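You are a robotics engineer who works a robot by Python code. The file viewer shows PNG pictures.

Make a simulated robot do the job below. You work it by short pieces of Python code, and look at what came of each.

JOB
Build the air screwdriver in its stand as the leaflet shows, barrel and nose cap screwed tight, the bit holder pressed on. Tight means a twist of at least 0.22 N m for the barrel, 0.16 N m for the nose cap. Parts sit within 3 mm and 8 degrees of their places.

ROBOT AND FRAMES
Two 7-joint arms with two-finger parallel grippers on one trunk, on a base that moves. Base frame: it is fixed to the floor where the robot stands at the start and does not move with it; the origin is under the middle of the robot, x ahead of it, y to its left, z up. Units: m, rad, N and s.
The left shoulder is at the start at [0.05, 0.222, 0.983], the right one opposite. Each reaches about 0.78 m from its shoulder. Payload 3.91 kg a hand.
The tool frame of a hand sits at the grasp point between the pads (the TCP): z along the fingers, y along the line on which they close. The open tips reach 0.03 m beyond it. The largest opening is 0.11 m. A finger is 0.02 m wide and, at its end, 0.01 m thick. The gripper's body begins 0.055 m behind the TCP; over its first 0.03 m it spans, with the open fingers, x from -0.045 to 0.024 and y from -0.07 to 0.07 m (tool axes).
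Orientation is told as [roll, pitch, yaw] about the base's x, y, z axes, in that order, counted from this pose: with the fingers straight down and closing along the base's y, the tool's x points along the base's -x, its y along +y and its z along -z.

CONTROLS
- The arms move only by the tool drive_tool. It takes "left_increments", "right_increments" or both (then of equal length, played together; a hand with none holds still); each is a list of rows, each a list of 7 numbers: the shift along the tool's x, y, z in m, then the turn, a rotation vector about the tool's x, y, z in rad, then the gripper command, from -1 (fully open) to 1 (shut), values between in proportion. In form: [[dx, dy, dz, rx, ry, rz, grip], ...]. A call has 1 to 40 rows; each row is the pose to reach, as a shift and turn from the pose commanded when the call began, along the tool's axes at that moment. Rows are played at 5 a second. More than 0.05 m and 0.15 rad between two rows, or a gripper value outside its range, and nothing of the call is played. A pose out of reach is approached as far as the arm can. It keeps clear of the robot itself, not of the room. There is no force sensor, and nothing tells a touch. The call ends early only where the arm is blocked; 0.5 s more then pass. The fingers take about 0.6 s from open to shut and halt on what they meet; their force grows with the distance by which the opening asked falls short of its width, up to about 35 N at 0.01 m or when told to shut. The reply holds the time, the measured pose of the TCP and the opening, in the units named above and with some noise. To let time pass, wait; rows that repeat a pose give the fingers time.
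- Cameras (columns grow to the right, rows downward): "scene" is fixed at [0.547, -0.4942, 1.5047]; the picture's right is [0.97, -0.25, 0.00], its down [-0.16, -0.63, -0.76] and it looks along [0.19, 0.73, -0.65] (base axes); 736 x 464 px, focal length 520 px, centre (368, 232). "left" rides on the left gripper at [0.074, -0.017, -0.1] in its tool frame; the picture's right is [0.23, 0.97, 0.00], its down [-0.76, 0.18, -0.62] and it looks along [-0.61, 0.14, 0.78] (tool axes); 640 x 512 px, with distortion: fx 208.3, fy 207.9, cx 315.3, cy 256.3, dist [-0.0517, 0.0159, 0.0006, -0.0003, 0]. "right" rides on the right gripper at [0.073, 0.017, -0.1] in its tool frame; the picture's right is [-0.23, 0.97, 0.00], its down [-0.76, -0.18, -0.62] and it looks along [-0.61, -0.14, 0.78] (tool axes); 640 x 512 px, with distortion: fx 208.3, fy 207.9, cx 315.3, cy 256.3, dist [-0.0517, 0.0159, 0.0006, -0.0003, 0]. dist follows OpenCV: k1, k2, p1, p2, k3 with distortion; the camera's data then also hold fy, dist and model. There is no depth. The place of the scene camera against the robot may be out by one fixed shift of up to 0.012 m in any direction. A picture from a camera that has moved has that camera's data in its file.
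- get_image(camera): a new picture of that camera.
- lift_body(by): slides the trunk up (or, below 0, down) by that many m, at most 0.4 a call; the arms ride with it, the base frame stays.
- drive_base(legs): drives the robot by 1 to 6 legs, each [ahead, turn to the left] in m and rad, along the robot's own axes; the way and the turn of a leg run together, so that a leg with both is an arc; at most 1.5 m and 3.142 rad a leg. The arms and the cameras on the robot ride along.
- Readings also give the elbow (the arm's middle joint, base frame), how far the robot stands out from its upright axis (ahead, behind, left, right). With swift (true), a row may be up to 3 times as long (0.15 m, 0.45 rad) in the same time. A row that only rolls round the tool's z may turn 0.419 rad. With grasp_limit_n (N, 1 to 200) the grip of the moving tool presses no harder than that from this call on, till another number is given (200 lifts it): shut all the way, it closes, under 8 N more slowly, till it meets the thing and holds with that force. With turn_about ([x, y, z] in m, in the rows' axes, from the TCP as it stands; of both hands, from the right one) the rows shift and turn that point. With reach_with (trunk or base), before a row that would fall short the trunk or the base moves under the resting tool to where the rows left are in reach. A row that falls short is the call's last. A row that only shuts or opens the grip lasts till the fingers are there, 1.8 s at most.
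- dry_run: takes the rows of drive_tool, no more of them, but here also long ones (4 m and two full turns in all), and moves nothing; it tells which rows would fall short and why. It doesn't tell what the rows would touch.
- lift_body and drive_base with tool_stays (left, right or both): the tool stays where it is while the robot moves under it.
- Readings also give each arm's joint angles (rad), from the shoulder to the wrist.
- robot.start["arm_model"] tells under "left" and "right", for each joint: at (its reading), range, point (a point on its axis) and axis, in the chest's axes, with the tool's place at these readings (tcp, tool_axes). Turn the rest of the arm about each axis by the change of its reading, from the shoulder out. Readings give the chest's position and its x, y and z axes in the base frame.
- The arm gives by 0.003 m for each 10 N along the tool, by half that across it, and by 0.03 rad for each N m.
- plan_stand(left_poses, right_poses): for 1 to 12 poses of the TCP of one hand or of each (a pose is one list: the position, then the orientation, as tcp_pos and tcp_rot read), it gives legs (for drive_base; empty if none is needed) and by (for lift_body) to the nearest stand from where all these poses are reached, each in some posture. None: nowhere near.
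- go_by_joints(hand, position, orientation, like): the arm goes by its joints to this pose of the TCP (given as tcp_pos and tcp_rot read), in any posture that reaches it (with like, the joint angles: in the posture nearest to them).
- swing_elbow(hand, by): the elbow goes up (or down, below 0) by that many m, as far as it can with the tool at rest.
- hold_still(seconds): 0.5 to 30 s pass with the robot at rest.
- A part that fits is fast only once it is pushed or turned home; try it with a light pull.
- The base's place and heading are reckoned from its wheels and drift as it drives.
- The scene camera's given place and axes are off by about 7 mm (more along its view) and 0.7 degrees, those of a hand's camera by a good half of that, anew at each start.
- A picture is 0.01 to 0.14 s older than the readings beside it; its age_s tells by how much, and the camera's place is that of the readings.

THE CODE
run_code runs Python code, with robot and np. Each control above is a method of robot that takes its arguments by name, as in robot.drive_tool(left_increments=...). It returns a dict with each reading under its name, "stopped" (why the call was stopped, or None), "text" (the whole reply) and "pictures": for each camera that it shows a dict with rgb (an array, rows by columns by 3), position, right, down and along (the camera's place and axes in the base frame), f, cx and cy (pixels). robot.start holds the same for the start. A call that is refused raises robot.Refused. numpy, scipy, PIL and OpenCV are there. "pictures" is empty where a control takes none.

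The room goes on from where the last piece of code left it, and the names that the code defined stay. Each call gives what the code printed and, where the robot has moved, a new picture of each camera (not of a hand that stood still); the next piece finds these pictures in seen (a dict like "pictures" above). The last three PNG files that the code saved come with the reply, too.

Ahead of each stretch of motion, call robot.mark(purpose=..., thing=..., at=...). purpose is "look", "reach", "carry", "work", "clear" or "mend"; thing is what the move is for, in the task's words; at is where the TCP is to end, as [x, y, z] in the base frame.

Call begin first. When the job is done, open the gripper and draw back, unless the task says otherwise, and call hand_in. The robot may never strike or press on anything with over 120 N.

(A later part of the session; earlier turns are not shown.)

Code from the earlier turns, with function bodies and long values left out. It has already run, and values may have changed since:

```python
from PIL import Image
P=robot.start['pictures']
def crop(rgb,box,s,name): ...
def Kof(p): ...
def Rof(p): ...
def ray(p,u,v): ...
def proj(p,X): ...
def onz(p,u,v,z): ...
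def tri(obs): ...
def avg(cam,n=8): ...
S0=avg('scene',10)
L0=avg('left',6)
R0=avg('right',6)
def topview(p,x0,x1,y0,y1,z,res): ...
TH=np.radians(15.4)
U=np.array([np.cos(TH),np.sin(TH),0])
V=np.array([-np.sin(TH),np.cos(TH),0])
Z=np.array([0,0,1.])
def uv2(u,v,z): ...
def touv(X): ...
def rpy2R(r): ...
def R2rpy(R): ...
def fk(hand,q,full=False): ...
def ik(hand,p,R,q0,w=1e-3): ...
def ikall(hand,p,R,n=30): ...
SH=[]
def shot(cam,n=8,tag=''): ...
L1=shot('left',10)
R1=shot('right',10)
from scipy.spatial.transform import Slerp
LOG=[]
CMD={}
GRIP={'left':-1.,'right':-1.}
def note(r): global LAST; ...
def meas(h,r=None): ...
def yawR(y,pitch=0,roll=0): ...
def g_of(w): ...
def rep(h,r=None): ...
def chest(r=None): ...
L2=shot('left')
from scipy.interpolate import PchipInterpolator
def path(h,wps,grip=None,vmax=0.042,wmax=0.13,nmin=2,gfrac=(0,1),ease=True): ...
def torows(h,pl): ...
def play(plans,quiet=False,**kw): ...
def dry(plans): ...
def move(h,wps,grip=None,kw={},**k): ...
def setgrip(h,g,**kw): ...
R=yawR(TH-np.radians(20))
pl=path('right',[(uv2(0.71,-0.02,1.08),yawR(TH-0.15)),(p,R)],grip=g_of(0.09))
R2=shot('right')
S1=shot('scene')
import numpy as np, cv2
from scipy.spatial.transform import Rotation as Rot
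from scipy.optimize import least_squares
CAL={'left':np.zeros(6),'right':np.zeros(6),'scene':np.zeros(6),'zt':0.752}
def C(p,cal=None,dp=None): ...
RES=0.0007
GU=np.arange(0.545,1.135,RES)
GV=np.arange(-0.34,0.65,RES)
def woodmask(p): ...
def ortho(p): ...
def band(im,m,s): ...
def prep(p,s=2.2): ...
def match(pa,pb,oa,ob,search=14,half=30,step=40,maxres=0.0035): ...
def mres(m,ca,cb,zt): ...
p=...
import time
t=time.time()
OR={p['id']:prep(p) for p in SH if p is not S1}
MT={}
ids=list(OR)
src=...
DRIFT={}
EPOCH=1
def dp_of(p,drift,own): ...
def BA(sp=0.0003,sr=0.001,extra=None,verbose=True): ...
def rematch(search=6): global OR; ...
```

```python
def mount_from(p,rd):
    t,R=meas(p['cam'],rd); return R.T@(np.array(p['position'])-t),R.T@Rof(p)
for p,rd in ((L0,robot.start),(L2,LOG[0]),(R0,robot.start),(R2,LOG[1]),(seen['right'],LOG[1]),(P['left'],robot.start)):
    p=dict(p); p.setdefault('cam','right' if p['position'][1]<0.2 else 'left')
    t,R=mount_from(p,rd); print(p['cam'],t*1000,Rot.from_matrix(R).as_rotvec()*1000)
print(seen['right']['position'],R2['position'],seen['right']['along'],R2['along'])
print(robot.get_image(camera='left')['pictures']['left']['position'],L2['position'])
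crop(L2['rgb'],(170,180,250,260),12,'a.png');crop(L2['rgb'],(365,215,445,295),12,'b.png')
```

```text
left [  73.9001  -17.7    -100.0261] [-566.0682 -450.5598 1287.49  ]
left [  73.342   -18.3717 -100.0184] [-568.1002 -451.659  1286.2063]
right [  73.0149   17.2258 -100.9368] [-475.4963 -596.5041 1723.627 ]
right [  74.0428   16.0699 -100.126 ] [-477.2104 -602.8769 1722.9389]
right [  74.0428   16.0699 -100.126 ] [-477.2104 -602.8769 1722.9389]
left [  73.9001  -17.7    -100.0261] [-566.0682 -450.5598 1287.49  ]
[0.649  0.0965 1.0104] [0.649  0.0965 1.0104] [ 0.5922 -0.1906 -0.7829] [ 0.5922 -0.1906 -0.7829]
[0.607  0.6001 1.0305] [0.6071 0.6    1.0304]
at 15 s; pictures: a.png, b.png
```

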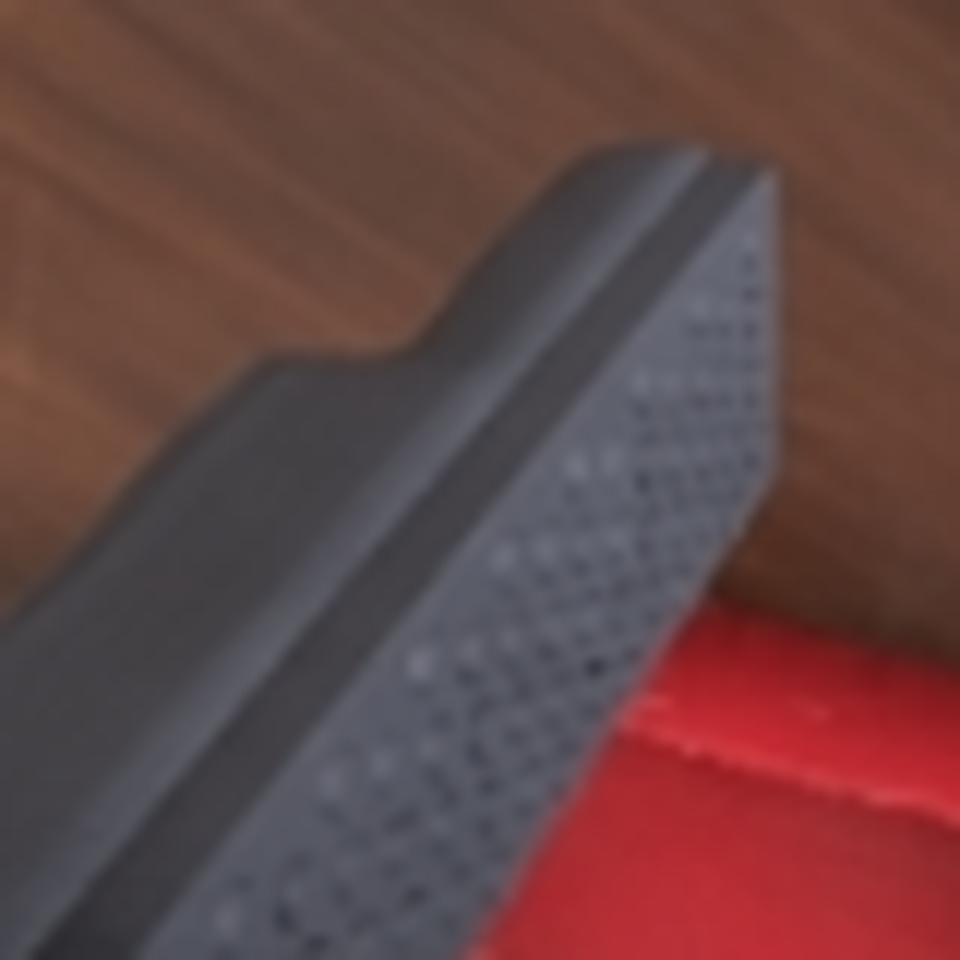

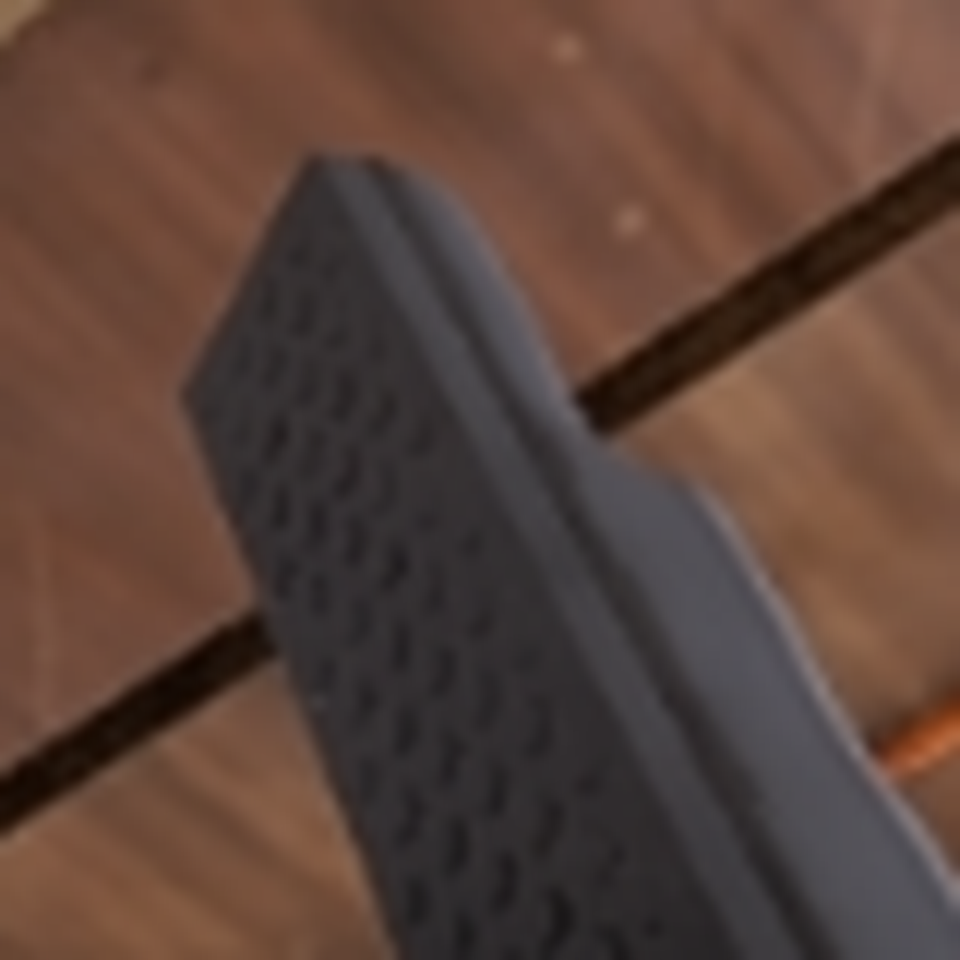

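```python
MSAMP={'left':[],'right':[]}
def addmount(r):
    for h in ('left','right'):
        if h in r.get('pictures',{}) and h+'_tcp_pos' in r:
            p=dict(r['pictures'][h]); p['cam']=h; MSAMP[h].append(mount_from(p,r))
addmount(robot.start)
MSAMP['left'].append(mount_from(L2,LOG[0])); MSAMP['right'].append(mount_from(R2,LOG[1]))
r0={'left_tcp_pos':[0.5037,0.7359,1.1533],'left_tcp_rot':[0,0,0.282],'right_tcp_pos':[0.6429,0.3618,1.1827],'right_tcp_rot':[0,0.001,0.279]}
MSAMP['left'].append(mount_from(L1,r0)); MSAMP['right'].append(mount_from(R1,r0))
MOUNT={}
def upd_mount():
    for h,t0 in (('left',[.074,-.017,-.1]),('right',[.073,.017,-.1])):
        ts=np.array([m[0] for m in MSAMP[h]]); t=np.clip(ts.mean(0),np.array(t0)-.0005,np.array(t0)+.0005)
        MOUNT[h]=(t,Rot.from_matrix([m[1] for m in MSAMP[h]]).mean().as_matrix()); print(h,len(ts),ts.mean(0)*1000,MOUNT[h][1].T.ravel())
upd_mount()
def tool_of(p):
    t,Rm=MOUNT[p['cam']]; R=Rof(p)@Rm.T; return np.array(p['position'])-R@t,R
def toolcam(h,cal=None):
    t,Rm=MOUNT[h]; ref=L2 if h=='left' else R2
    q={k:ref[k] for k in ('f','cx','cy','fy','dist')}; q.update(cam=h,position=t,right=Rm[:,0],down=Rm[:,1],along=Rm[:,2]); return C(q,cal)
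def corners(w,hw=0.01,z=0.03): return np.array([[hw,-w/2,z],[-hw,-w/2,z],[hw,w/2,z],[-hw,w/2,z]])
print(proj(toolcam('left'),corners(0.11)))
print(proj(toolcam('right'),corners(0.11)),proj(toolcam('right'),corners(0.09)))
def zoom(p,c,half=30,s=None,pts=None,lines=None,gain=1.0,gamma=1.0):
    s=s or int(600/(2*half)); x0=int(round(c[0]))-half; y0=int(round(c[1]))-half
    M=np.float32([[s,0,-x0*s],[0,s,-y0*s]])   # pixel centre (x0,y0) -> (0,0)
    im=cv2.warpAffine(p['rgb'],M,(2*half*s,2*half*s),flags=cv2.INTER_CUBIC)
    im=np.ascontiguousarray((255*np.clip(gain*(im/255.)**gamma,0,1)).astype(np.uint8))
    step=10 if half>12 else 5
    if half>60: step=20
    for x in range(-(-x0//step)*step,x0+2*half,step):
        cv2.line(im,((x-x0)*s,0),((x-x0)*s,8),(255,255,0),1); cv2.putText(im,str(x),((x-x0)*s+2,20),0,0.4,(255,255,0),1)
    for y in range(-(-y0//step)*step,y0+2*half,step):
        cv2.line(im,(0,(y-y0)*s),(8,(y-y0)*s),(255,255,0),1); cv2.putText(im,str(y),(10,(y-y0)*s+4),0,0.4,(255,255,0),1)
    for q in (pts if pts is not None else []):
        cv2.drawMarker(im,(int(round((q[0]-x0)*s)),int(round((q[1]-y0)*s))),(0,255,0),cv2.MARKER_CROSS,9,1)
    cols=[(0,255,0),(0,255,255),(255,0,255),(255,255,0)]
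    for k,l in enumerate(lines or []):
        for q in l: cv2.circle(im,(int(round((q[0]-x0)*s)),int(round((q[1]-y0)*s))),1,cols[k%4],-1)
    return im
def save(ims,name='a.png',cols=2):
    H=max(i.shape[0] for i in ims);W=max(i.shape[1] for i in ims); rows=-(-len(ims)//cols); out=np.zeros((rows*H,min(cols,len(ims))*W,3),np.uint8)
    for k,i in enumerate(ims): out[k//cols*H:k//cols*H+i.shape[0],k%cols*W:k%cols*W+i.shape[1]]=i
    Image.fromarray(out).save(name)
ims=[]
for p,w in ((R1,0.11),(R2,0.09)):
    c=proj(toolcam('right'),corners(w))
    ims+=[zoom(p,c[:2].mean(0),20,pts=c,gamma=0.7),zoom(p,c[2:].mean(0),20,pts=c,gamma=0.7)]
save(ims)
```

```text
left 3 [ 73.8572 -18.4844 -99.6815] [ 0.2267  0.974   0.0007 -0.7616  0.1777 -0.6232 -0.6071  0.1407  0.7821]
right 3 [  73.4618   16.9123 -100.0965] [-0.2268  0.9739 -0.0004 -0.7629 -0.1779 -0.6216 -0.6054 -0.1407  0.7834]
[[230.6398 197.7168]
 [231.1096 223.9698]
 [388.6369 231.4601]
 [377.31   252.8577]]
[[245.3729 236.1288]
 [255.791  256.0896]
 [393.4509 205.8605]
 [393.5588 230.1087]] [[257.535  233.5706]
 [267.2105 253.9123]
 [378.8431 208.7637]
 [380.0585 232.6275]]
at 15 s; pictures: a.png
```

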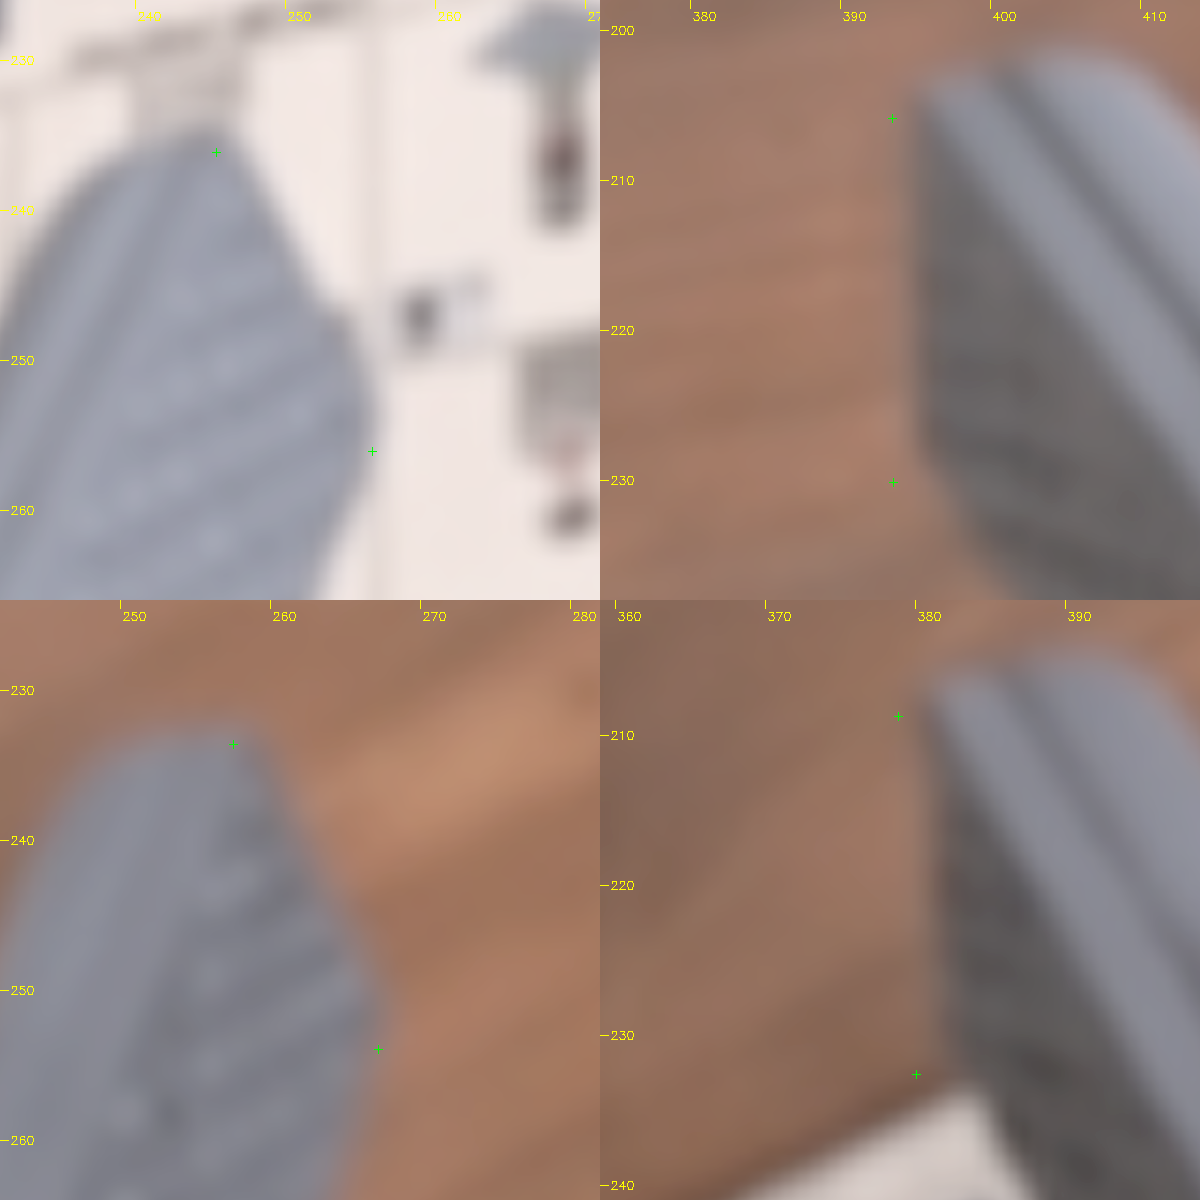

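```python
FOBS={'left':[(0.11,np.array([[234.1,193.5],[234.1,219.1],[390.75,227.25],[379.7,247.4]]))],
      'right':[(0.11,np.array([[246.7,234.0],[256.4,254.0],[394.9,203.3],[395.0,228.0]])),(0.09,np.array([[258.9,231.4],[268,251.3],[380.4,206.2],[381.6,230.3]]))]}
def extra(cal):
    return np.concatenate([((proj(toolcam(h,cal),corners(w))-o)/0.6).ravel() for h in FOBS for w,o in FOBS[h]])
BA(sp=0.0002,sr=0.0006,extra=extra); print((extra(CAL)*0.6).round(2).reshape(-1,8))
ims=[]
for p,X in ((R2,uv2(.768,-.139,.79)),(R1,uv2(.768,-.139,.79)),(R1,uv2(.738,.156,.79)),(L1,uv2(.738,.156,.79)),(S0,uv2(.738,.156,.79)),(S0,uv2(.768,-.139,.79))):
    ims.append(zoom(p,proj(C(p),X)[0],30 if p is not R1 else 20))
save(ims,cols=3)
```

```text
median res 0.71 n 1531
left [ 3.4   0.75  1.22 -6.16 -8.21 -4.33] sd [0.2  0.22 0.37 0.57 0.62 0.6 ]
right [-2.67 -2.8  -8.16 -3.07 -4.1   0.95] sd [0.18 0.19 0.37 0.61 0.63 0.61]
scene [ 4.82 -5.42 -0.34  1.2  -7.03 -2.1 ] sd [0.92 1.05 0.77 1.   0.78 0.75]
zt 0.75775 0.00041 drift {0: array([-1.06,  8.01,  5.55])}
0 left [ 0.05  0.39  0.11  0.45 -0.04  0.65]
1 right [ 0.01 -0.15  0.29 -0.49 -0.25  1.17]
2 left [-0.07 -0.71 -0.54 -1.83  0.25 -0.82]
3 right [-0.    0.47  0.09  1.53  0.23 -0.66]
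6 left [-0.11  0.15  0.13  0.59 -0.63  0.24]
7 right [ 0.11 -0.15 -0.09 -0.79 -0.58 -0.53]
[[-0.34  0.45 -0.07  1.25 -0.17  0.29 -0.46  1.71]
 [ 0.27 -0.18  0.88 -0.2  -0.75 -0.13 -0.72 -0.54]
 [ 0.17 -0.18  0.64  0.29 -0.76 -0.09 -0.74 -0.29]]
at 15 s; pictures: a.png
```

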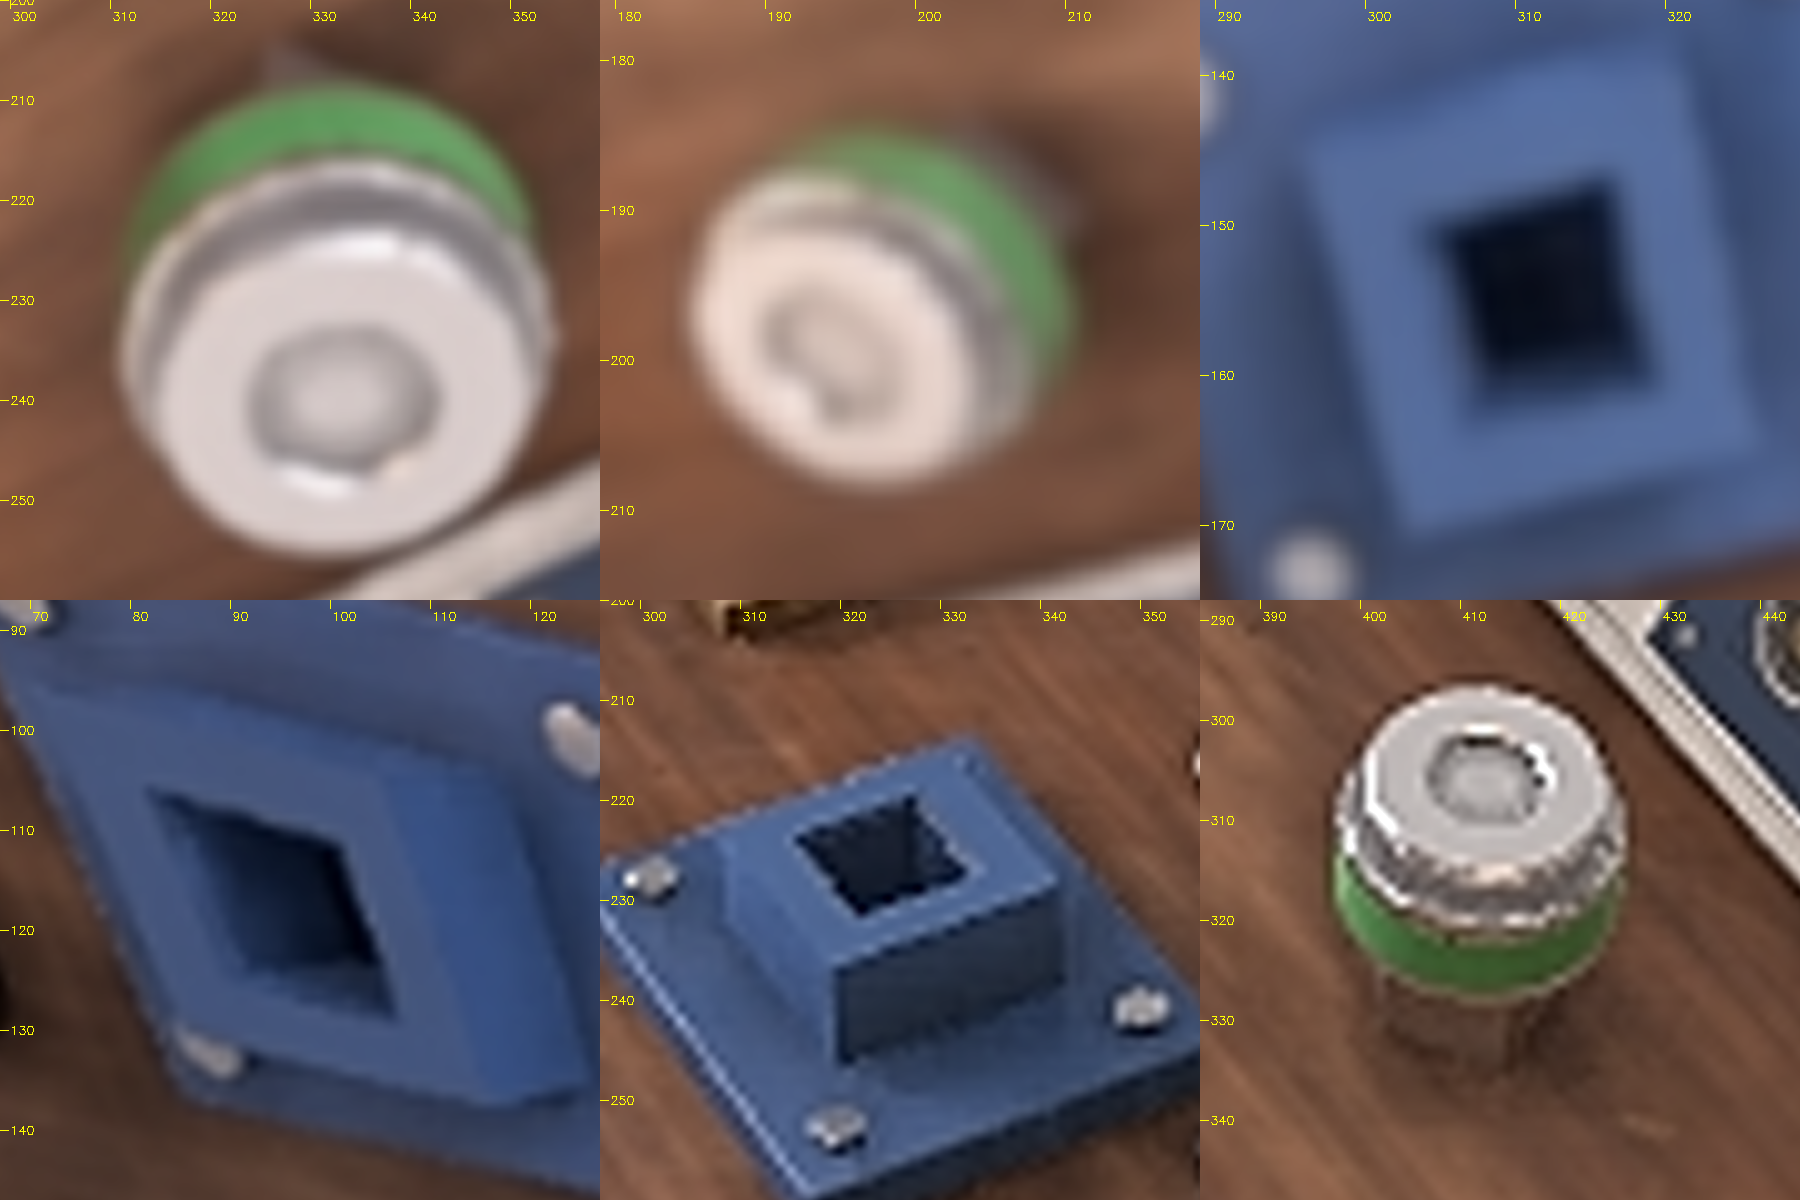

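```python
def T(*obs):
    X,e=tri([(C(p),u,v) for p,u,v in obs]); return touv(X).round(4),e
def H(p,u,v,z): return touv(onz(C(p),u,v,z)).round(4)
print('housing top',T((R2,332.8,239.8),(R1,194.5,199.5),(S0,412.3,305.8)))
hc=[T((S0,314.2,223.4),(L1,101.5,111.5),(R1,316.3,146.5)),T((S0,326.2,219.3),(L1,106.5,129),(R1,319.7,161)),T((S0,332.9,227.3),(L1,91,124),(R1,307,164)),T((S0,321.8,231.7),(L1,81.5,105.7),(R1,303.5,150))]
for c in hc: print('hole',c)
hc=np.array([c[0] for c in hc]); print(hc.mean(0),np.diff(np.vstack([hc,hc[:1]]),axis=0))
zt=CAL['zt']
print('foot',H(R2,327,203.5,zt),H(S0,414.3,335.2,zt),H(S0,402,331,zt),H(R1,211.3,190.5,zt),H(R1,203,183.5,zt))
S2=shot('scene',30)
save([zoom(S2,(412,328),20,gain=2.2),zoom(R2,(330,210),20,gain=1.6),zoom(R1,(204,190),15,gain=1.6),zoom(R0,(361,283),15,gain=1.6)])
```

```text
housing top (array([ 0.7655, -0.134 ,  0.8192]), [0.0003, 0.0001, 0.0002])
hole (array([0.7228, 0.1762, 0.8002]), [0.0015, 0.0014, 0.0013])
hole (array([0.7517, 0.1761, 0.8011]), [0.0021, 0.0007, 0.0014])
hole (array([0.7521, 0.1473, 0.7984]), [0.0009, 0.0009, 0.0017])
hole (array([0.7237, 0.1457, 0.7996]), [0.0006, 0.0007, 0.0008])
[0.7376 0.1613 0.7998] [[ 0.0289 -0.0001  0.0009]
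 [ 0.0004 -0.0288 -0.0027]
 [-0.0284 -0.0016  0.0012]
 [-0.0009  0.0305  0.0006]]
foot [ 0.7491 -0.1287  0.7578] [ 0.763  -0.1506  0.7578] [ 0.7488 -0.1316  0.7578] [ 0.7708 -0.119   0.7578] [ 0.7487 -0.1306  0.7578]
at 15 s; pictures: a.png
```

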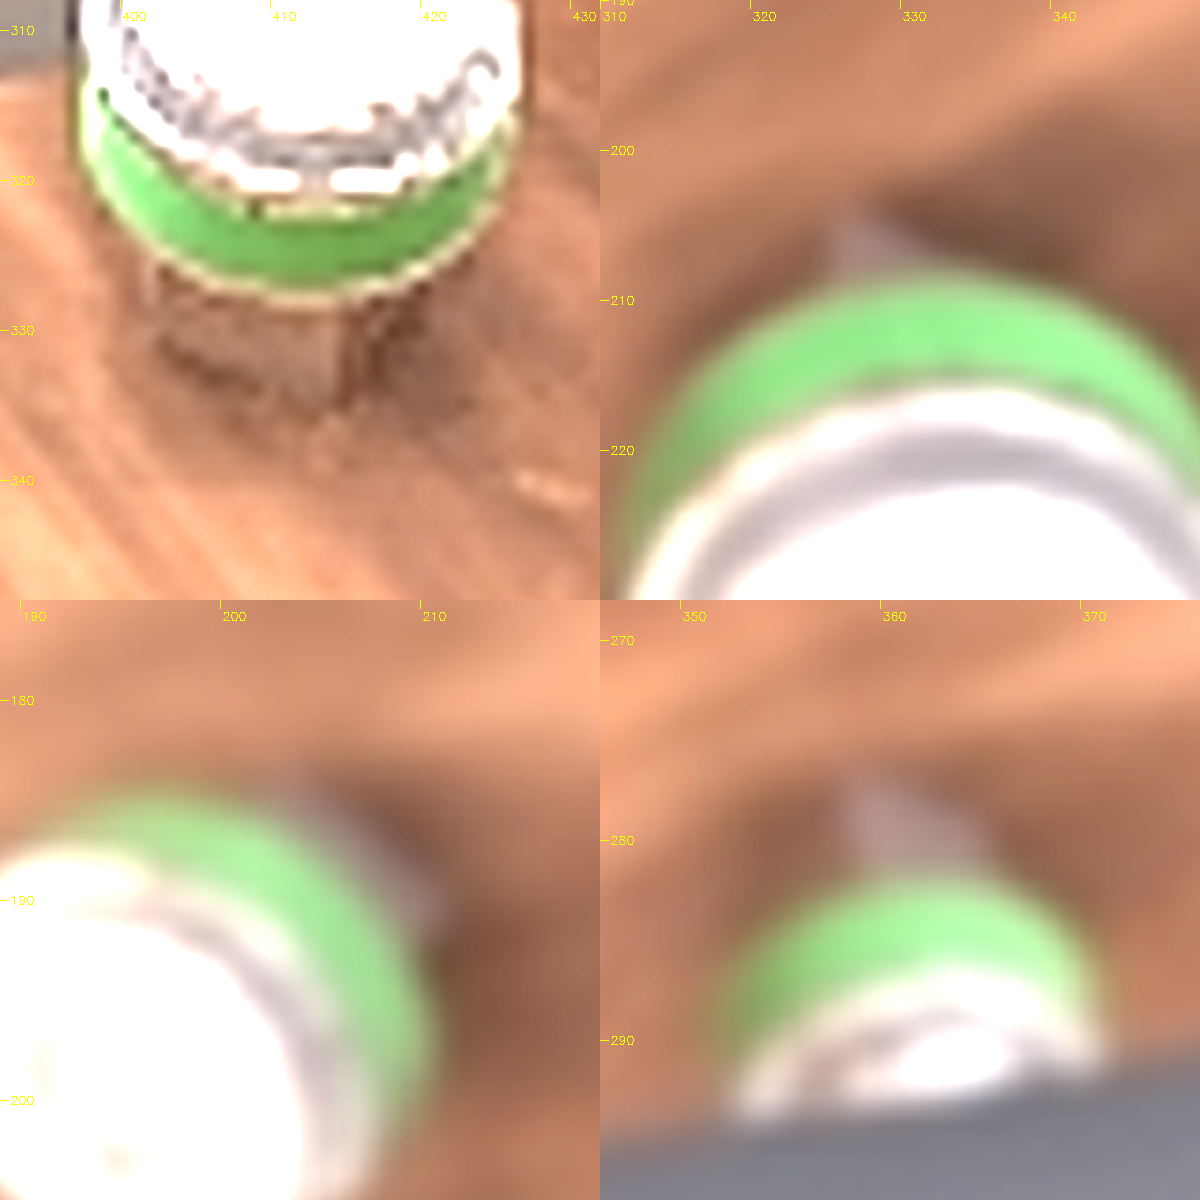

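```python
src=r'''
def W(q): q=np.array(q,float); return q[...,0:1]*U+q[...,1:2]*V+q[...,2:3]*Z
def circ(c,r,z,a0=0,a1=360,n=72):
    a=np.radians(np.linspace(a0,a1,n,endpoint=False)); return W(np.stack([c[0]+r*np.cos(a),c[1]+r*np.sin(a),np.full(n,z)],1))
def edges(p,pts,nrm,rng=2.0,pol=0,chan=None):
    im=p['rgb'].astype(np.float32) if chan is None else chan(p['rgb'].astype(np.float32))[...,None]
    t=np.arange(-rng-0.75,rng+0.76,0.25); tg=np.stack([-nrm[:,1],nrm[:,0]],1); prof=0
    for o in (-0.6,0,0.6):
        xy=(pts[:,None]+t[None,:,None]*nrm[:,None]+o*tg[:,None]).astype(np.float32)
        prof=prof+cv2.remap(im,xy[...,0],xy[...,1],cv2.INTER_CUBIC).reshape(len(pts),len(t),-1)/3
    g=prof[:,4:]-prof[:,:-4]; tt=t[2:-2]
    g=np.linalg.norm(g,axis=2) if pol==0 else pol*g.mean(2)*np.sqrt(g.shape[2])
    k=g.argmax(1); ok=(k>0)&(k<len(tt)-1); k=np.clip(k,1,len(tt)-2); i=np.arange(len(k))
    a,b,c=g[i,k-1],g[i,k],g[i,k+1]; d=0.5*(a-c)/np.minimum(a-2*b+c,-1e-6)
    return tt[k]+0.25*np.clip(d,-1,1),np.where(ok,b,0)
def fitcurves(model,x0,sig,items,rng=2.0,it=4,thr=8,cams=None):
    """model(x,k) -> world points of curve k; items: (shot,k,pol[,chan])"""
    x0=np.array(x0,float); x=x0.copy(); sig=np.array(sig,float); cams=cams or [C(i[0]) for i in items]
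    for n in range(it):
        obs=[]
        for itx,c in zip(items,cams):
            p,k,pol=itx[:3]; pts=proj(c,model(x,k)); tg=np.gradient(pts,axis=0); tg/=np.linalg.norm(tg,axis=1)[:,None]+1e-9
            nr=np.stack([tg[:,1],-tg[:,0]],1)
            if pol:
                ctr=proj(c,model(x,k).mean(0))[0]
                if ((pts-ctr)*nr).sum()<0: nr=-nr
            d,s=edges(p,pts,nr,rng if n<2 else min(rng,1.25),pol,itx[3] if len(itx)>3 else None); ok=s>thr
            L=np.linalg.norm(np.diff(pts,axis=0),axis=1).mean()
            obs.append((c,k,pts+d[:,None]*nr,nr,ok,np.sqrt(min(1,L/2))))
        def f(x): return np.concatenate([(((proj(c,model(x,k))-e)*nr).sum(1)*w/0.3)[ok] for c,k,e,nr,ok,w in obs])
        s=least_squares(lambda y:np.r_[f(x0+y*sig),y],(x-x0)/sig,loss='soft_l1'); x=x0+s.x*sig
    sd=np.sqrt(np.diag(np.linalg.inv(s.jac.T@s.jac)))*sig
    rms=[(round(float(np.median(abs(((proj(c,model(x,k))-e)*nr).sum(1)[ok]))),2) if ok.any() else None,int(ok.sum())) for c,k,e,nr,ok,w in obs]
    return x,sd,rms
def azi(p,c):
    q=touv(C(p)['position']); return np.degrees(np.arctan2(q[1]-c[1],q[0]-c[0]))
def fitcirc(c0,circs,items,sc=0.003,show='a.png',half=None,gain=1.0,gamma=1.0,rng=2.0,thr=8,quiet=False):
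    """circs: (r,z,sr,sz); items: (shot,index,side,pol[,chan]); side: 'all','near','far' or (a0,a1) from the camera's azimuth"""
    x0=np.r_[c0[:2],np.ravel([c[:2] for c in circs])]; sig=np.r_[sc,sc,np.ravel([c[2:] for c in circs])]; its=[]
    for itx in items:
        p,i,side,pol=itx[:4]; a=azi(p,c0); r={'all':(0,360),'near':(-75,75),'far':(100,260)}.get(side,side)
        its.append((p,(i,a+r[0],a+r[1]),pol)+tuple(itx[4:]))
    model=lambda x,k: circ(x[:2],x[2+2*k[0]],x[3+2*k[0]],k[1],k[2],48)
    x,sd,rms=fitcurves(model,x0,sig,its,rng=rng,thr=thr)
    if not quiet: print('centre',x[:2].round(5),'sd',(sd[:2]*1000).round(2),'| dia,z',[(round(2000*x[2+2*i],2),round(x[3+2*i],4),round(sd[3+2*i]*1000,2)) for i in range(len(circs))],rms)
    if show:
        ims=[]; done=[]
        for p,*_ in its:
            if any(p is d for d in done): continue
            done.append(p); ls=[proj(C(p),model(x,k)) for q,k,*_ in its if q is p]; al=np.vstack(ls)
            ims.append(zoom(p,(al.max(0)+al.min(0))/2,half or int(np.ptp(al,axis=0).max()/2+8),lines=ls,gain=gain,gamma=gamma))
        save(ims,show,cols=3 if len(ims)>4 or len(ims)==3 else 2)
    return x
'''
exec(src)
pts=dict(b1=((299.3,129.4),(241.7,169.7),(431.3,145.7)),b2=((349,191.4),(281,182.5),(472.3,141.3)),g1=((196,93.5),(198.7,179),(389.3,174)),g2=((267.7,105),(224,167.5),(414,151.5)),g3=((274,147.7),(236.3,182.7),(426,161.6)),
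 spring=((324.3,169),(259.5,180),(455.3,146.5)),sun=((197,147.7),(204,199.7),(416,185.5)),bit=((205,58),(195,167),None),peg1=((206,38),(193,158.5),None),peg2=((249.5,81.7),(214.3,163.3),None),peg3=((287,118),(234.5,167.7),None),peg0=((182.5,96.5),(196.3,182.3),None),tc=((390.3,196),(304.7,172),(497,119.3)),tc2=((335.7,241.7),(296.7,212),None),tc3=((153,98.5),(187.5,190),(374.5,190)))
for k,(a,b,c) in pts.items(): print(k,T((L2,*a),(L1,*b),*([(R1,*c)] if c else [])))
b1=T((L2,299.3,129.4),(L1,241.7,169.7))[0]; b2=T((L2,349,191.4),(L1,281,182.5))[0]
save([zoom(p,proj(C(p),W(b))[0],h) for p,h in ((L2,25),(S2,15)) for b in (b1,b2)])
```

```text
b1 (array([0.7799, 0.4274, 0.7746]), [0.0007, 0.0008, 0.0001])
b2 (array([0.7891, 0.5176, 0.7743]), [0.0002, 0.0001, 0.0001])
g1 (array([0.8231, 0.3321, 0.7782]), [0.0002, 0.0002, 0.0001])
g2 (array([0.7843, 0.3892, 0.7754]), [0.0003, 0.0002, 0.0001])
g3 (array([0.8119, 0.4175, 0.7777]), [0.0005, 0.0004, 0.0002])
spring (array([0.7876, 0.4719, 0.7918]), [0.0002, 0.0004, 0.0003])
sun (array([0.8358, 0.371 , 0.8446]), [0.0004, 0.0003, 0.0002])
bit (array([0.7896, 0.3345, 0.7958]), [0.0005, 0.0005])
peg1 (array([0.7813, 0.3206, 0.772 ]), [0.0002, 0.0002])
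peg2 (array([0.7821, 0.3648, 0.7686]), [0.0007, 0.0007])
peg3 (array([0.7806, 0.4109, 0.7719]), [0.0003, 0.0003])
peg0 (array([0.842 , 0.3154, 0.7575]), [0.0001, 0.0001])
tc (array([0.7568, 0.5662, 0.7646]), [0.0005, 0.001, 0.0009])
tc2 (array([0.859 , 0.5669, 0.7645]), [0.0005, 0.0005])
tc3 (array([0.8609, 0.2972, 0.7679]), [0.0004, 0.001, 0.0006])
at 15 s; pictures: a.png
```

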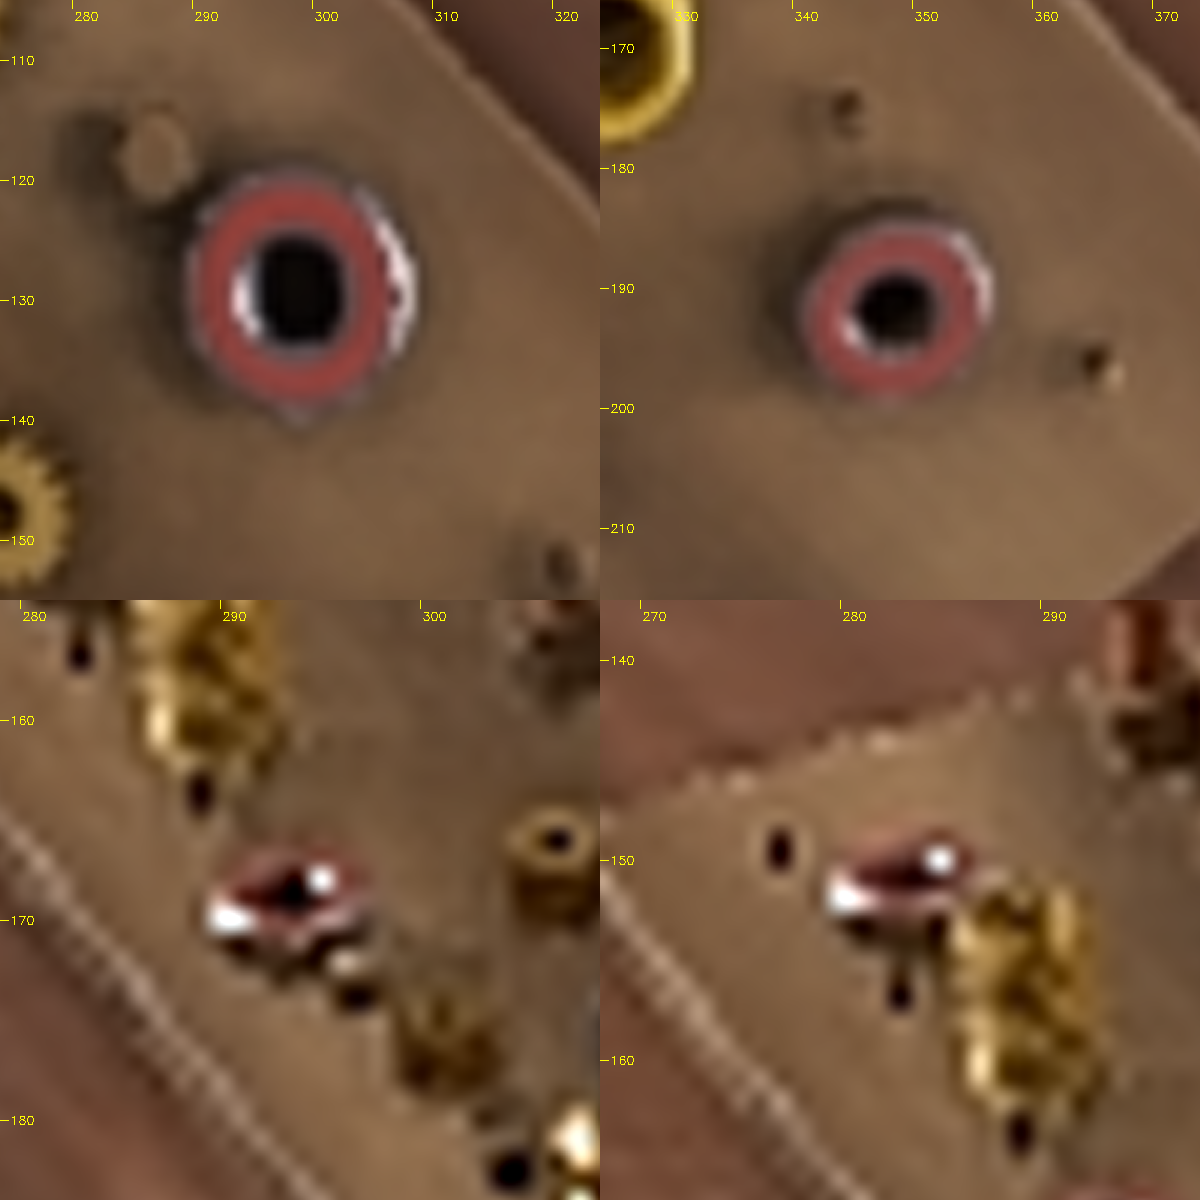

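```python
red=lambda im: im[...,0]-im[...,1]
for b in (b1,b2): fitcirc(b,[(0.0095,b[2],.003,.002),(0.005,b[2],.003,.002)],[(L2,0,'all',-1,red),(L2,1,'all',1,red),(L1,0,'all',-1,red)],show=None,thr=4)
_note=note
def note(r): addmount(r); return _note(r)
hous=np.array([0.7655,-0.134,0.8192])
Rr=CMD['right'][1]
pr=path('right',[(uv2(0.7635,-0.1335,0.868),Rr),(uv2(0.7655,-0.134,0.821),Rr)],grip=g_of(0.075),vmax=0.025,gfrac=(0,0.6))
Rl=yawR(TH-np.pi/2)
pl=path('left',[(uv2(0.789,0.5176,0.86),Rl)],grip=g_of(0.036))
print(len(pr),len(pl),dry({'right':pr,'left':pl}))
robot.mark(purpose='reach',thing='rear housing (right), bearing (left)',at=uv2(0.7655,-0.134,0.821).tolist())
play({'right':pr,'left':pl})
R3=shot('right');L3=shot('left')
for p in (R3,L3): t,R=tool_of(p); print(touv(t),R2rpy(R),(t-CMD[p['cam']][0])*1000)
crop(L3['rgb'],(150,20,500,290),4,'a.png')
```

```text
centre [0.7798 0.4265] sd [0.15 0.07] | dia,z [(np.float64(16.9), np.float64(0.7761), np.float64(0.9)), (np.float64(11.02), np.float64(0.7757), np.float64(1.17))] [(0.08, 48), (0.05, 48), (0.41, 48)]
centre [0.79   0.5175] sd [0.15 0.23] | dia,z [(np.float64(17.42), np.float64(0.7755), np.float64(0.64)), (np.float64(10.31), np.float64(0.7754), np.float64(0.72))] [(0.06, 48), (0.06, 48), (0.23, 48)]
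Traceback (most recent call last):
  File "code18", line 11, in <module>
    print(len(pr),len(pl),dry({'right':pr,'left':pl}))
                          ~~~^^^^^^^^^^^^^^^^^^^^^^^^
  File "code10", line 37, in dry
    r=robot.dry_run(**{h+'_increments':torows(h,v[:40]) for h,v in plans.items()}); return r['text']
Refused: give rows for one hand, or as many for the one as for the other
at 15 s; pictures: none, as the robot has not moved
```

```python
def both(specs):
    pl={h:path(h,**s) for h,s in specs.items()}; n=max(len(v) for v in pl.values())
    pl={h:path(h,**{**s,'nmin':n}) for h,s in specs.items()}; n=max(len(v) for v in pl.values())
    return {h:v+[v[-1]]*(n-len(v)) for h,v in pl.items()}
pl=both({'right':dict(wps=[(uv2(0.7635,-0.1335,0.868),Rr),(uv2(0.7655,-0.134,0.821),Rr)],grip=g_of(0.075),vmax=0.025,gfrac=(0,0.6)),
         'left':dict(wps=[(uv2(0.789,0.5176,0.86),Rl)],grip=g_of(0.036))})
d=dry(pl); print(len(pl['left']),d); assert 'every row' in d
robot.mark(purpose='reach',thing='rear housing (right), bearing (left)',at=uv2(0.7655,-0.134,0.821).tolist())
play(pl)
R3=shot('right');L3=shot('left')
for p in (R3,L3): t,R=tool_of(p); print(touv(t),R2rpy(R),(t-CMD[p['cam']][0])*1000)
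crop(L3['rgb'],(150,20,500,290),4,'a.png')
```

```text
19 every row is in reach
right t 19.9 tcp [0.7741 0.0754 0.8222] uv [ 0.7663 -0.1329  0.8222] rpy [-0.003, 0.001, -0.081] w 0.0757 q [ 1.72  0.96 -2.02  1.73 -1.54  1.24 -2.04] stopped None ('meas-cmd mm', array([0.5, 1.3, 1.2]))
left t 19.9 tcp [0.622  0.709  0.8583] uv [0.7879 0.5184 0.8583] rpy [-0.006, 0.002, -1.306] w 0.0357 q [ 1.52  1.06 -1.62  1.51  1.56 -1.48 -1.13] stopped None ('meas-cmd mm', array([-1.2,  0.5, -1.7]))
[ 0.7656 -0.1353  0.8208] [-0.0038 -0.0008 -0.0807] [ 0.4062 -1.2558 -0.1754]
[0.788  0.5158 0.8596] [-0.0063 -0.0004 -1.3057] [-0.4746 -2.0341 -0.3602]
at 20 s; pictures: scene, right, left, a.png
```

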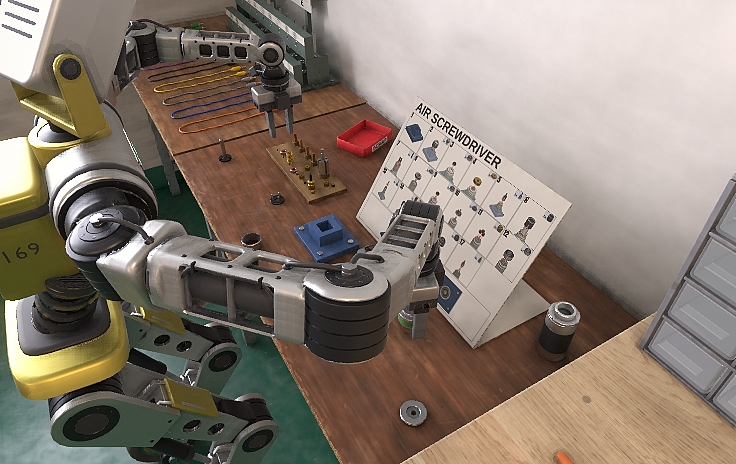

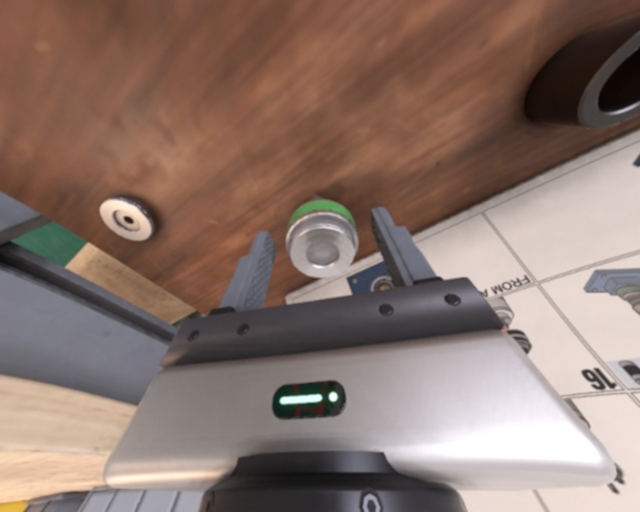

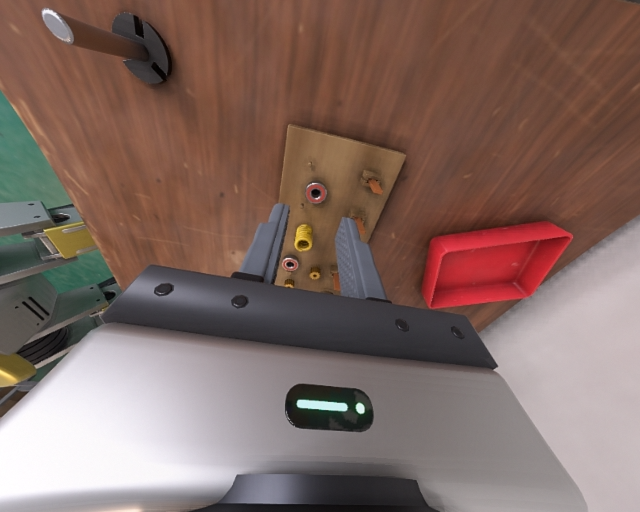

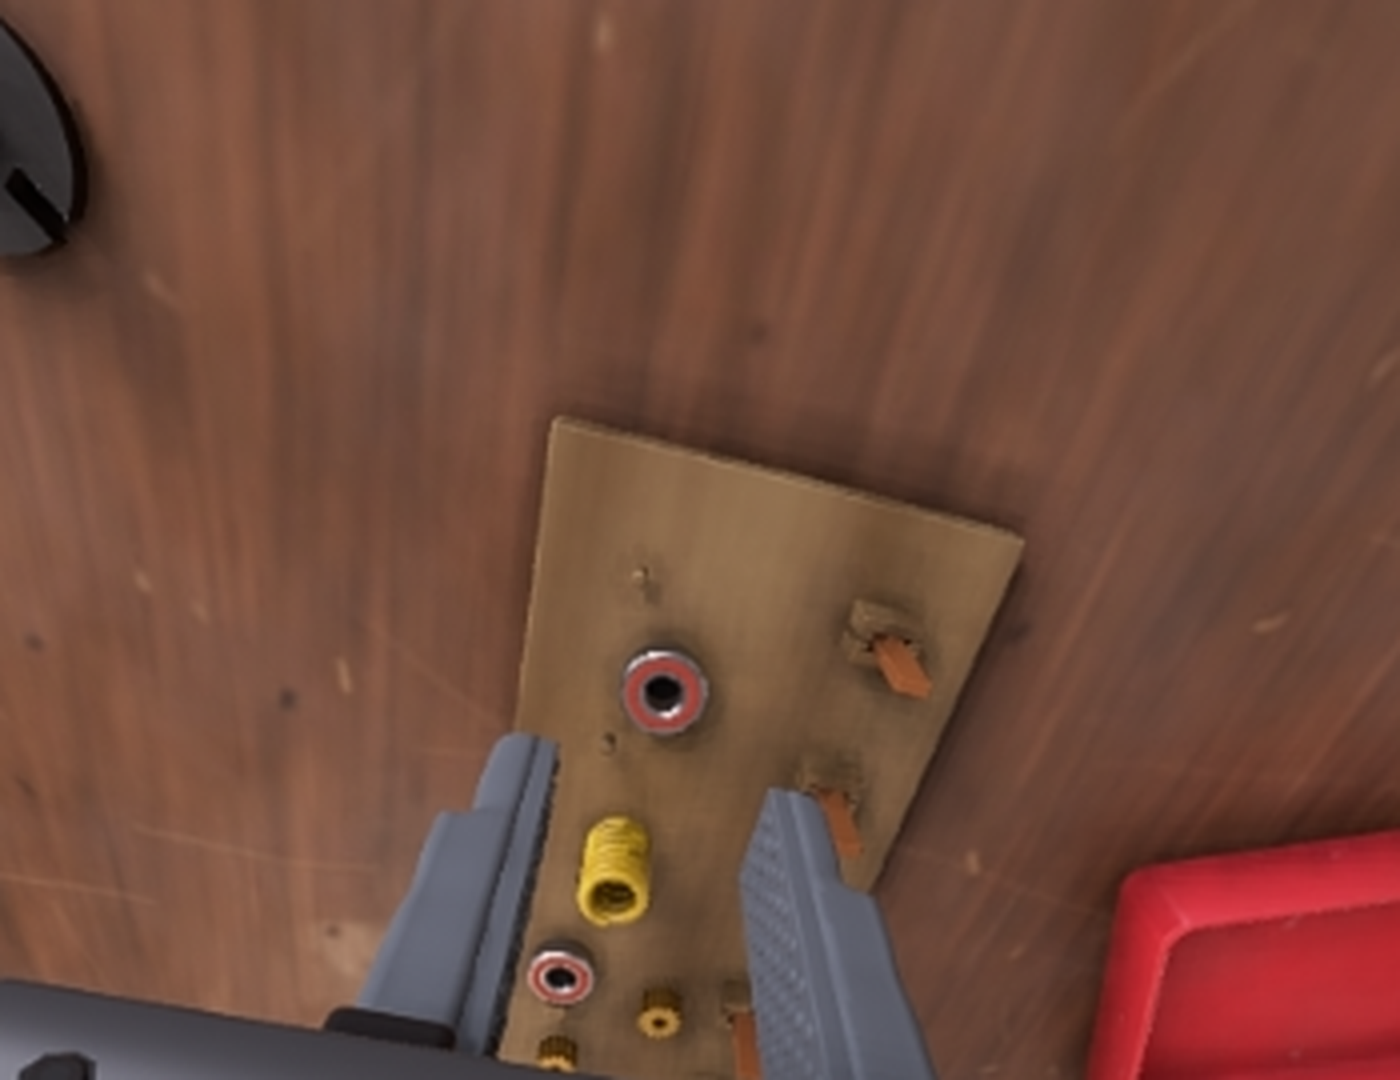

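```python
for h in MSAMP:
    for t,R in MSAMP[h]: print(h,(t*1000).round(1),(Rot.from_matrix(R@MOUNT[h][1].T).as_rotvec()*1000).round(1))
print(seen['left']['position'],L3['position'],seen['left']['along'],L3['along'])
def addshots(ps,search=8):
    for p in ps:
        p.setdefault('ep',EPOCH); p['dp']=dp_of(p,DRIFT,p.get('own',np.zeros(6))) if p['ep'] in DRIFT or p['ep']==1 else np.zeros(6)
        o=prep(p)
        for a in list(OR):
            m=match(SH[a],p,OR[a],o,search=search,half=24,step=30)
            if len(m)>=4: MT[a,p['id']]=m
        OR[p['id']]=o
addshots([R3,L3])
BA(sp=0.0003,sr=0.0006); print((extra(CAL)*0.6).round(2).reshape(-1,8))
print({k:len(v) for k,v in MT.items()})
```

```text
left [  73.9  -17.7 -100. ] [ 0.4  0.7 -0.3]
left [  73.3  -18.4 -100. ] [-0.2 -1.5 -1.2]
left [ 74.3 -19.4 -99. ] [-0.2  0.8  1.5]
right [  73.    17.2 -100.9] [-1.4  3.4 -1.2]
right [  74.    16.1 -100.1] [ 1.7 -1.3  0. ]
right [ 73.3  17.4 -99.2] [-0.4 -2.1  1.2]
[0.5871 0.7734 0.9594] [0.5871 0.7734 0.9594] [ 0.2902 -0.5506 -0.7827] [ 0.2902 -0.5506 -0.7827]
median res 0.75 n 2052
left [ 2.44 -1.09  2.55 -5.54 -6.41 -4.8 ] sd [0.26 1.31 1.63 0.46 0.72 0.88]
right [-3.69 -3.97 -6.45 -3.23 -2.91  0.14] sd [0.45 1.38 1.65 0.6  0.76 0.92]
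scene [ 6.01 -3.48 -1.12  0.57 -7.2  -2.45] sd [1.35 1.87 1.61 0.93 0.96 0.88]
zt 0.75508 0.00208 drift {0: array([-0.58,  7.06,  4.87])}
0 left [ 0.38  0.63  0.5  -0.05 -0.52 -0.17]
1 right [ 0.11 -0.47  0.42 -0.78 -0.21  0.42]
2 left [-0.05 -0.72 -0.77 -1.22 -0.34 -1.28]
3 right [ 0.59  0.12 -0.15  0.68 -0.18 -1.47]
6 left [-0.16  0.34  0.31  0.03 -1.15  0.29]
7 right [ 0.16 -0.34 -0.26 -0.91 -0.46 -0.47]
9 right [-0.74  0.7   0.02  1.02  0.47  1.49]
10 left [-0.29 -0.26 -0.06  1.19 -0.9   1.16]
[[-0.1   2.74  0.11  3.62  1.41  2.81  0.88  4.22]
 [ 0.59  1.01  1.26  1.13  1.43  1.    1.25  0.76]
 [ 0.64  1.01  1.15  1.62  1.24  1.04  1.07  1.02]]
{(0, 1): 188, (0, 2): 100, (0, 3): 6, (0, 5): 18, (0, 6): 113, (0, 7): 72, (1, 2): 105, (1, 3): 115, (1, 5): 134, (1, 6): 109, (1, 7): 123, (2, 6): 22, (2, 7): 11, (3, 5): 120, (3, 6): 19, (3, 7): 45, (5, 6): 42, (5, 7): 87, (6, 7): 102, (1, 9): 68, (3, 9): 64, (5, 9): 60, (7, 9): 10, (0, 10): 103, (1, 10): 88, (2, 10): 76, (6, 10): 39, (7, 10): 13}
at 20 s; pictures: none, as the robot has not moved
```

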